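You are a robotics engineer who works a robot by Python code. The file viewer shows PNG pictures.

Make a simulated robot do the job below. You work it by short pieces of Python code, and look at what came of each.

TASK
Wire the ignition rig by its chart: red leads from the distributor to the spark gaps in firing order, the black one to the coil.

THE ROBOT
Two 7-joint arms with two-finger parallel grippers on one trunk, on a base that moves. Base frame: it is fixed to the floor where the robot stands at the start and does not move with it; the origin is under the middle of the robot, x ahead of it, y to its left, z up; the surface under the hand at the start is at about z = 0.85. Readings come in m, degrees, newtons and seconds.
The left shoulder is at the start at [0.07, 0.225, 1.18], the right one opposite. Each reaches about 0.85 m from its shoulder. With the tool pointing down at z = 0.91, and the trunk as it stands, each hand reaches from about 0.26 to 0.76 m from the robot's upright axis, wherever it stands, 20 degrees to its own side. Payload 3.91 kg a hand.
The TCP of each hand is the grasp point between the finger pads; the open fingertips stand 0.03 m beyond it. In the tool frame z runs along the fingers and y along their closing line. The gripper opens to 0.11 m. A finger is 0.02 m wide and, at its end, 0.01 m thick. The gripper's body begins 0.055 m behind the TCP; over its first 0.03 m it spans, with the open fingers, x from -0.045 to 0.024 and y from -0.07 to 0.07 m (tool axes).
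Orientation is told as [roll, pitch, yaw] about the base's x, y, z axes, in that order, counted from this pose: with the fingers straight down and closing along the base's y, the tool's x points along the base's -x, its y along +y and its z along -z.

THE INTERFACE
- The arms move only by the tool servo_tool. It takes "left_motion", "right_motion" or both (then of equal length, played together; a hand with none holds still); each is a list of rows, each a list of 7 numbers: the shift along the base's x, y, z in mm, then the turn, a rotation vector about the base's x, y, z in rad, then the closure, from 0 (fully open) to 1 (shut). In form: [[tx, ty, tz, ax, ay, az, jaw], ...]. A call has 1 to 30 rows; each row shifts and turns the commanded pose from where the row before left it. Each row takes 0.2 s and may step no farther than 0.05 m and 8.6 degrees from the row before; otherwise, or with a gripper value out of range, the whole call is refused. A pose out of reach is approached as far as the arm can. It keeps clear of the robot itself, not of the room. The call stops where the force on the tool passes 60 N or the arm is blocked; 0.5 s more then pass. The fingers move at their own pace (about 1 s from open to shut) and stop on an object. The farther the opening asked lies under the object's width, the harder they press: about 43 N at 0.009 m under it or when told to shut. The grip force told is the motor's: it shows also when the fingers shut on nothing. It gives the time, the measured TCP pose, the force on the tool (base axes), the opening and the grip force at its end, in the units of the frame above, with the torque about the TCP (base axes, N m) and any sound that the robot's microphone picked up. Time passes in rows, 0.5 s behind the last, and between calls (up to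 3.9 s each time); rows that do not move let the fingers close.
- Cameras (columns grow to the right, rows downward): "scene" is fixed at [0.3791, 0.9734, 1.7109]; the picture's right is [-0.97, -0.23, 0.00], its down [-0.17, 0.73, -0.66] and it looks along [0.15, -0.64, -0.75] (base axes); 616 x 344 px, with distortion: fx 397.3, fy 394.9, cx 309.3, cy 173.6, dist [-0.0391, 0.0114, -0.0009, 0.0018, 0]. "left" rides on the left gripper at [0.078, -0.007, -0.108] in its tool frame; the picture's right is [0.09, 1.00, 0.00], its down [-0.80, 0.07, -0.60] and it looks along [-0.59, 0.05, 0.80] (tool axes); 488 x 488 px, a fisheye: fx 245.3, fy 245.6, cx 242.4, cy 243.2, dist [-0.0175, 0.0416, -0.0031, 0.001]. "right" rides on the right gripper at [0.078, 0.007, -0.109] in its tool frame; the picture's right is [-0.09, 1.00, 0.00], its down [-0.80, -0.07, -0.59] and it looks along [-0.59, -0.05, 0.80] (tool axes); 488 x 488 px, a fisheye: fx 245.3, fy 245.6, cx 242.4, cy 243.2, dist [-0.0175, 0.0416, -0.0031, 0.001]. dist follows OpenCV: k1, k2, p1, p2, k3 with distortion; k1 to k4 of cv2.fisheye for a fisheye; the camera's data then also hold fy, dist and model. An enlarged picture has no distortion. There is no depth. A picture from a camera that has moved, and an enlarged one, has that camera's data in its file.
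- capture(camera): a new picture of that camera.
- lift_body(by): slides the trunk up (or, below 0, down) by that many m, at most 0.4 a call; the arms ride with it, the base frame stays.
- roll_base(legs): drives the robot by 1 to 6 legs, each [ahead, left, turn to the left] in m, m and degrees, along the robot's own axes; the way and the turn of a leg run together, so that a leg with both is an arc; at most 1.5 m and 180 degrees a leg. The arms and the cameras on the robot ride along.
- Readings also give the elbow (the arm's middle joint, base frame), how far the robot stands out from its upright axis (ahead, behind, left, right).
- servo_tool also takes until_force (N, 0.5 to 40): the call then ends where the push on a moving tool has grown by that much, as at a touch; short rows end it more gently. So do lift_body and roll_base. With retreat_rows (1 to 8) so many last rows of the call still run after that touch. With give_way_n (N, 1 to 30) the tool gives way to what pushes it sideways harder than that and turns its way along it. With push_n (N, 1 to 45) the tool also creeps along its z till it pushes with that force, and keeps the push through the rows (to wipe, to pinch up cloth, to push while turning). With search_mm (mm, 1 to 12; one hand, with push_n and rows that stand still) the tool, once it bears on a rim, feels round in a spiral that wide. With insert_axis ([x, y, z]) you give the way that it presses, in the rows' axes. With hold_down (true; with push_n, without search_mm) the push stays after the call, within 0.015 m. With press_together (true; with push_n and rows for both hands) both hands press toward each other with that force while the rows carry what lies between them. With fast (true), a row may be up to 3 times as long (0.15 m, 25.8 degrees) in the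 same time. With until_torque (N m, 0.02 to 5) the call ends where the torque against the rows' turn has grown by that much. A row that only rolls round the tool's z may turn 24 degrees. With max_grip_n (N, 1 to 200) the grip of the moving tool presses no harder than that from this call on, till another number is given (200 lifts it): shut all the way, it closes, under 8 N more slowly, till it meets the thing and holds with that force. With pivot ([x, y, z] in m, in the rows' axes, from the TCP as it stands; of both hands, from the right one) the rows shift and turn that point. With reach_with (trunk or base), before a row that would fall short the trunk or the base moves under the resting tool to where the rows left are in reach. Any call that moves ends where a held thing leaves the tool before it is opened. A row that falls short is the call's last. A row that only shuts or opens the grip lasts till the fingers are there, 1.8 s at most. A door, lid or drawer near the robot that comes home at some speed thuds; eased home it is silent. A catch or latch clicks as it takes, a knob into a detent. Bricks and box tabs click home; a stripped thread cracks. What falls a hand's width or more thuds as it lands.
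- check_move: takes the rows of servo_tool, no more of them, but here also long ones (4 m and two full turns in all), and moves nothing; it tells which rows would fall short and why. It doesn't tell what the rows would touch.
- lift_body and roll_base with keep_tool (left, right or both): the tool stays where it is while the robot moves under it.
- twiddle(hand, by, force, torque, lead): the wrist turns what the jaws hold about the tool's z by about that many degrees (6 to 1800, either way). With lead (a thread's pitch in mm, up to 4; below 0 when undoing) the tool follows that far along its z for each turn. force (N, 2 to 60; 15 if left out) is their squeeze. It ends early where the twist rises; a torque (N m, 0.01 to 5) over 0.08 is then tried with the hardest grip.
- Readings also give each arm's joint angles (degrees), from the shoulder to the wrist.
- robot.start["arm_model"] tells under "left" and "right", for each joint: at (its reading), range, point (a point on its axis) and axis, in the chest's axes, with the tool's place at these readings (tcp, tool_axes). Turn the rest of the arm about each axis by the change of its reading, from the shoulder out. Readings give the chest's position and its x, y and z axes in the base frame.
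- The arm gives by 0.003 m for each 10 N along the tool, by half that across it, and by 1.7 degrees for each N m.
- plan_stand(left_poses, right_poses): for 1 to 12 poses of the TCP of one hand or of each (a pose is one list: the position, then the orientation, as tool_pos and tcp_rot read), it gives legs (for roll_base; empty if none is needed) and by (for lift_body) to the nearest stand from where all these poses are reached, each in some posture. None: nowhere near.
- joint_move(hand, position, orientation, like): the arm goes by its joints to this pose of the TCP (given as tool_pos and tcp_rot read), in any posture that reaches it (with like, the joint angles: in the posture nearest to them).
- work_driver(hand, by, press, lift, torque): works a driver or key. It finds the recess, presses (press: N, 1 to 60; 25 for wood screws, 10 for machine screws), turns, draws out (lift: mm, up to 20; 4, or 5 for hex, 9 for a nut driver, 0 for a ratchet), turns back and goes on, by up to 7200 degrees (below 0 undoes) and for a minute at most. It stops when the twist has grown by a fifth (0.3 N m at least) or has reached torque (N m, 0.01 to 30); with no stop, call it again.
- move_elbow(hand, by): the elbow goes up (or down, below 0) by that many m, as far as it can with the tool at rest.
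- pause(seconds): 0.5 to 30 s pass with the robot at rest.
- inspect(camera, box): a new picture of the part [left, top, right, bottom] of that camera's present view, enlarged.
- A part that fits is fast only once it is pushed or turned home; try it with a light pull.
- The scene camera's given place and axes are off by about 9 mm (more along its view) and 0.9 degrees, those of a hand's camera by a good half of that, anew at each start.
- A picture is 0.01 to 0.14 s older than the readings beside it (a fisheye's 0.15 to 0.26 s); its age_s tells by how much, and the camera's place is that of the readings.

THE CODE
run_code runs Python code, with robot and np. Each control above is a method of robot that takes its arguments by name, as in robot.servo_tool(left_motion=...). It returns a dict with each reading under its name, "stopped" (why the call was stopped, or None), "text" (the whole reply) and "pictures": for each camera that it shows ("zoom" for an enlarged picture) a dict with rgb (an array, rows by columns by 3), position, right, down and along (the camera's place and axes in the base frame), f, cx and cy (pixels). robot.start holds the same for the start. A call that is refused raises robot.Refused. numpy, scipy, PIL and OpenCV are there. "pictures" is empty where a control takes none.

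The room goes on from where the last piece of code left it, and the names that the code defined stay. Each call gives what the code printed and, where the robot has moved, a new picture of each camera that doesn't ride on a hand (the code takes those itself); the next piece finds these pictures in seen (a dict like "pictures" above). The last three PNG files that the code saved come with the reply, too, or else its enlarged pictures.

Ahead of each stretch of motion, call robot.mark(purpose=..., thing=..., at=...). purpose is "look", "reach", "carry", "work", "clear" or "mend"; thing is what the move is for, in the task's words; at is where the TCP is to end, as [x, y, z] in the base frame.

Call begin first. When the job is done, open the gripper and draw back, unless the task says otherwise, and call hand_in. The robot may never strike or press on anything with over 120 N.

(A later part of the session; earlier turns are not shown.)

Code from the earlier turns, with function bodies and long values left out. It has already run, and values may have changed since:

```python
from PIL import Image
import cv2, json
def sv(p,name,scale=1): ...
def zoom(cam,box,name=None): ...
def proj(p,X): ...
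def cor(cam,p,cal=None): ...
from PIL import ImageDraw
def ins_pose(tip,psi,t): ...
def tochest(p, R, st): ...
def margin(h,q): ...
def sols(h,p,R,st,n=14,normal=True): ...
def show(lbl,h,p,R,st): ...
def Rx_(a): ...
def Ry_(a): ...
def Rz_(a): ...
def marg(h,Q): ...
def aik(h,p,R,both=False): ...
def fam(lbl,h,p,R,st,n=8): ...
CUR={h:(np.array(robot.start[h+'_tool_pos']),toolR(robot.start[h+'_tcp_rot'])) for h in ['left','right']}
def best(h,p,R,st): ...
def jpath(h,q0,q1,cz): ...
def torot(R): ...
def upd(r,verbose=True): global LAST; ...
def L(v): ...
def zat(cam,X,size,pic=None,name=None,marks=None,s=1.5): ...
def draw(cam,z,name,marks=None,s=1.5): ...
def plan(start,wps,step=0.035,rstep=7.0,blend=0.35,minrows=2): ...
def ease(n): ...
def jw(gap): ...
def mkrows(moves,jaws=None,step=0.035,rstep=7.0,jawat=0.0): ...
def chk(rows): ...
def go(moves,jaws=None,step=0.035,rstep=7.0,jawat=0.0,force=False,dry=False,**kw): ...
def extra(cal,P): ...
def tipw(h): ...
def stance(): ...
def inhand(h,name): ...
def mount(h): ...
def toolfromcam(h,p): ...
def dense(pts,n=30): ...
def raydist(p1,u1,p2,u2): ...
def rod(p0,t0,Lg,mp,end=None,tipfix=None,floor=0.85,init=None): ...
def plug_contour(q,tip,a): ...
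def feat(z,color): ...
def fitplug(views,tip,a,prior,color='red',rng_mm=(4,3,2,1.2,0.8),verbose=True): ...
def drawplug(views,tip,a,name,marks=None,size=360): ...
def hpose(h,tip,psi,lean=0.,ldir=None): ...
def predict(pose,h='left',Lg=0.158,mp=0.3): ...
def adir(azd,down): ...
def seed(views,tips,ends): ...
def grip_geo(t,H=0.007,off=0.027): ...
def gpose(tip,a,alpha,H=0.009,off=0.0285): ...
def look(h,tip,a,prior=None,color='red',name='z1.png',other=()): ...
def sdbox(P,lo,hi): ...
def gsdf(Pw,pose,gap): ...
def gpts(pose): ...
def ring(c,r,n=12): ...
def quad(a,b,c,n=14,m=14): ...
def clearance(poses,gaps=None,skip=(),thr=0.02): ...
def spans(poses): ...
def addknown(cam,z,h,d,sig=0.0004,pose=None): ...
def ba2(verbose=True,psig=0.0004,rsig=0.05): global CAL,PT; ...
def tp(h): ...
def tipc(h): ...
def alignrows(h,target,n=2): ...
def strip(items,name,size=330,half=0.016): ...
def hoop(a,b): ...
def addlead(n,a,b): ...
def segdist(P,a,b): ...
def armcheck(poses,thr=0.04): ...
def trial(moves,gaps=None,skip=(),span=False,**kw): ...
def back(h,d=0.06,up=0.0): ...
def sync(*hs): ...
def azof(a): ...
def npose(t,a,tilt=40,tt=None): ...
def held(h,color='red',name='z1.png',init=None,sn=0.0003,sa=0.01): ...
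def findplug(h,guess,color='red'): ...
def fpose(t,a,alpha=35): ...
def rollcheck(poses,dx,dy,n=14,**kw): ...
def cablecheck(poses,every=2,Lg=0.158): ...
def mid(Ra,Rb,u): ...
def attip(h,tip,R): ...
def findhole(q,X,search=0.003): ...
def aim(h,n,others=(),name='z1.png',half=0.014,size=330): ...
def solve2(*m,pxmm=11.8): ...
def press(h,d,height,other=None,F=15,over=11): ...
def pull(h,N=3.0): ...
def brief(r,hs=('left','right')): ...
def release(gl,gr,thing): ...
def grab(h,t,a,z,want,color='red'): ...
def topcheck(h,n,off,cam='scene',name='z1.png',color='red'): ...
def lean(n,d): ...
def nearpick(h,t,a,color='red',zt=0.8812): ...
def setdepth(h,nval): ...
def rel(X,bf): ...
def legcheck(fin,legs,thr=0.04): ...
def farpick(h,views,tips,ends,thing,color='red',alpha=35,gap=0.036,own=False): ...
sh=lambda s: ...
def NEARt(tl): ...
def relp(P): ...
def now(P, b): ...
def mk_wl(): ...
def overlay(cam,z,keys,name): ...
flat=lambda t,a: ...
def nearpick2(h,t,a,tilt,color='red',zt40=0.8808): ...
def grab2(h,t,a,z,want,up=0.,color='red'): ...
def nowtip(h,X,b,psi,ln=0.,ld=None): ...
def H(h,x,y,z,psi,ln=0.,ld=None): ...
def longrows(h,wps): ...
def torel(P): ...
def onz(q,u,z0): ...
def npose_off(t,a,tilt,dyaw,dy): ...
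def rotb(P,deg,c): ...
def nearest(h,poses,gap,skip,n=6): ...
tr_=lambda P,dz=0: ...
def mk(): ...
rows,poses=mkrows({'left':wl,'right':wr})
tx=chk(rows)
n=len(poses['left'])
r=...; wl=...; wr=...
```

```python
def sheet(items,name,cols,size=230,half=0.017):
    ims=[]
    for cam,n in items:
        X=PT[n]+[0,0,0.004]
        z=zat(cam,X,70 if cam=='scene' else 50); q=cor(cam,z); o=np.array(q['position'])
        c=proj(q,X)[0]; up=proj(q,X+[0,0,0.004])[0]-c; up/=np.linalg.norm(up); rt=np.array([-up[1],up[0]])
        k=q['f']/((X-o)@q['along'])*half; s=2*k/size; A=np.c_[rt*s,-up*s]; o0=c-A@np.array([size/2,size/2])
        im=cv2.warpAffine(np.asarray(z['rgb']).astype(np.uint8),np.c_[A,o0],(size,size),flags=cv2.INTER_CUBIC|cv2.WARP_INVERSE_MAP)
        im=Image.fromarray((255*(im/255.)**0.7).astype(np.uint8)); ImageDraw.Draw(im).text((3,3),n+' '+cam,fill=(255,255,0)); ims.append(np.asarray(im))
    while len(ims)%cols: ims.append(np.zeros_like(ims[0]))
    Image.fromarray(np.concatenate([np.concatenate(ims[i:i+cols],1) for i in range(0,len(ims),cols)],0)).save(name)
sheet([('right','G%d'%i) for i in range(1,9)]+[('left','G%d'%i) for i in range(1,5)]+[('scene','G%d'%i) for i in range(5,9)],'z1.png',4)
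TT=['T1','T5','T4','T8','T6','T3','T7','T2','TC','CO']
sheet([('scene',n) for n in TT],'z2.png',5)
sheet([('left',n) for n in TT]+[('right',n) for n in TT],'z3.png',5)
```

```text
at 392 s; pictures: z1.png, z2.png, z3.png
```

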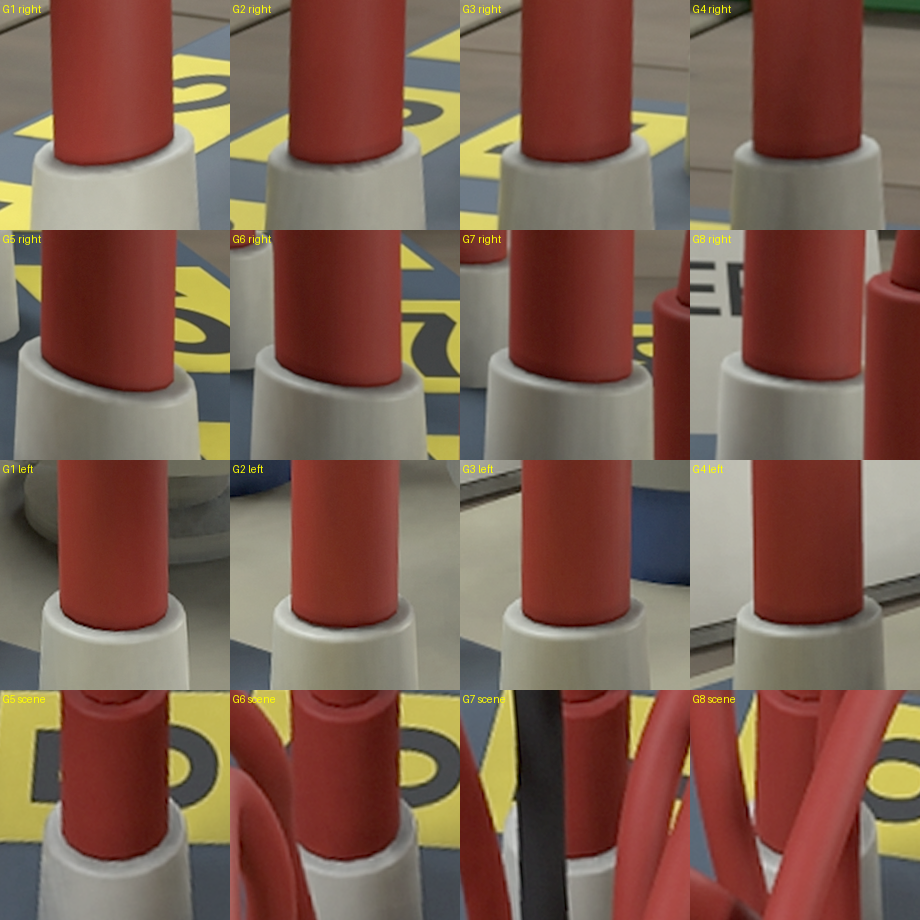

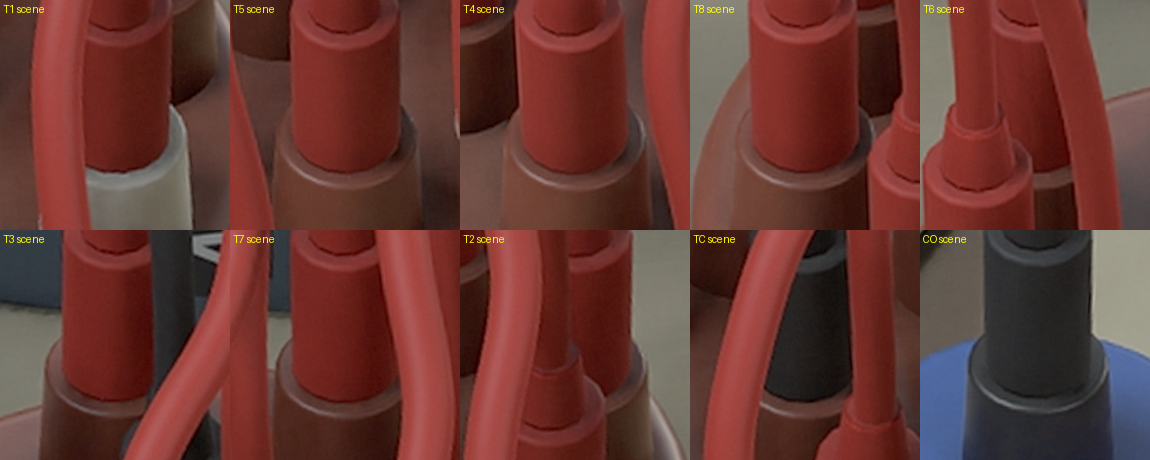

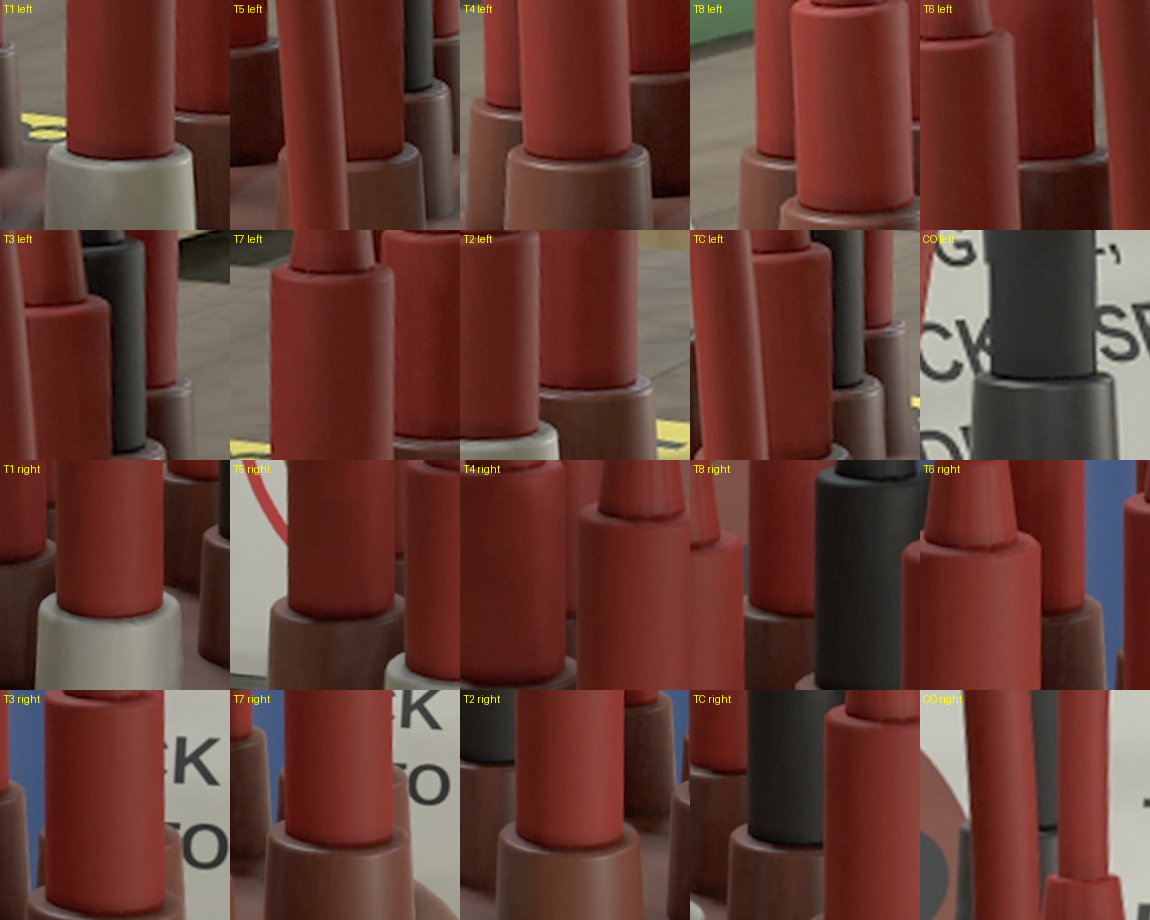

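```python
c=PT['TC']; a0=np.degrees(np.arctan2(*(PT['T1']-c)[1::-1]))
print(sorted([(round((a0-np.degrees(np.arctan2(*(PT['T%d'%i]-c)[1::-1])))%360),i) for i in range(1,9)]))
z=zoom('scene',[135,35,305,230],'z1.png'); z=zoom('scene',[300,65,410,215],'z2.png')
```

```text
[(0, 1), (45, 5), (90, 4), (135, 8), (180, 6), (225, 3), (270, 7), (315, 2)]
at 392 s; pictures: z1.png, z2.png
```

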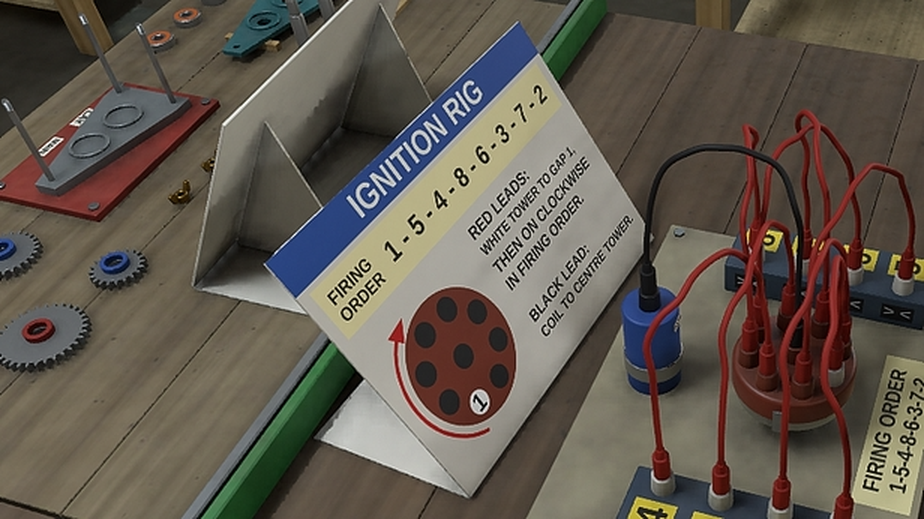

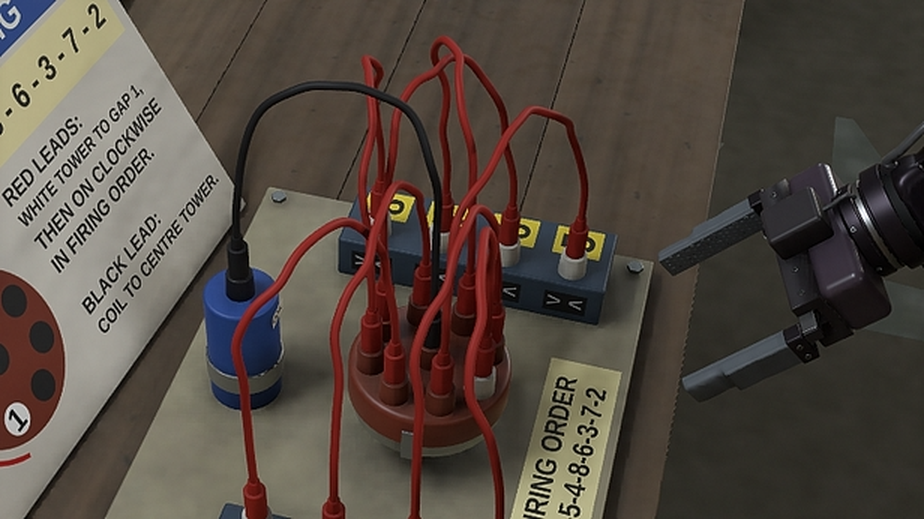

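Request:
hand_in()

```text
Handed in.
```

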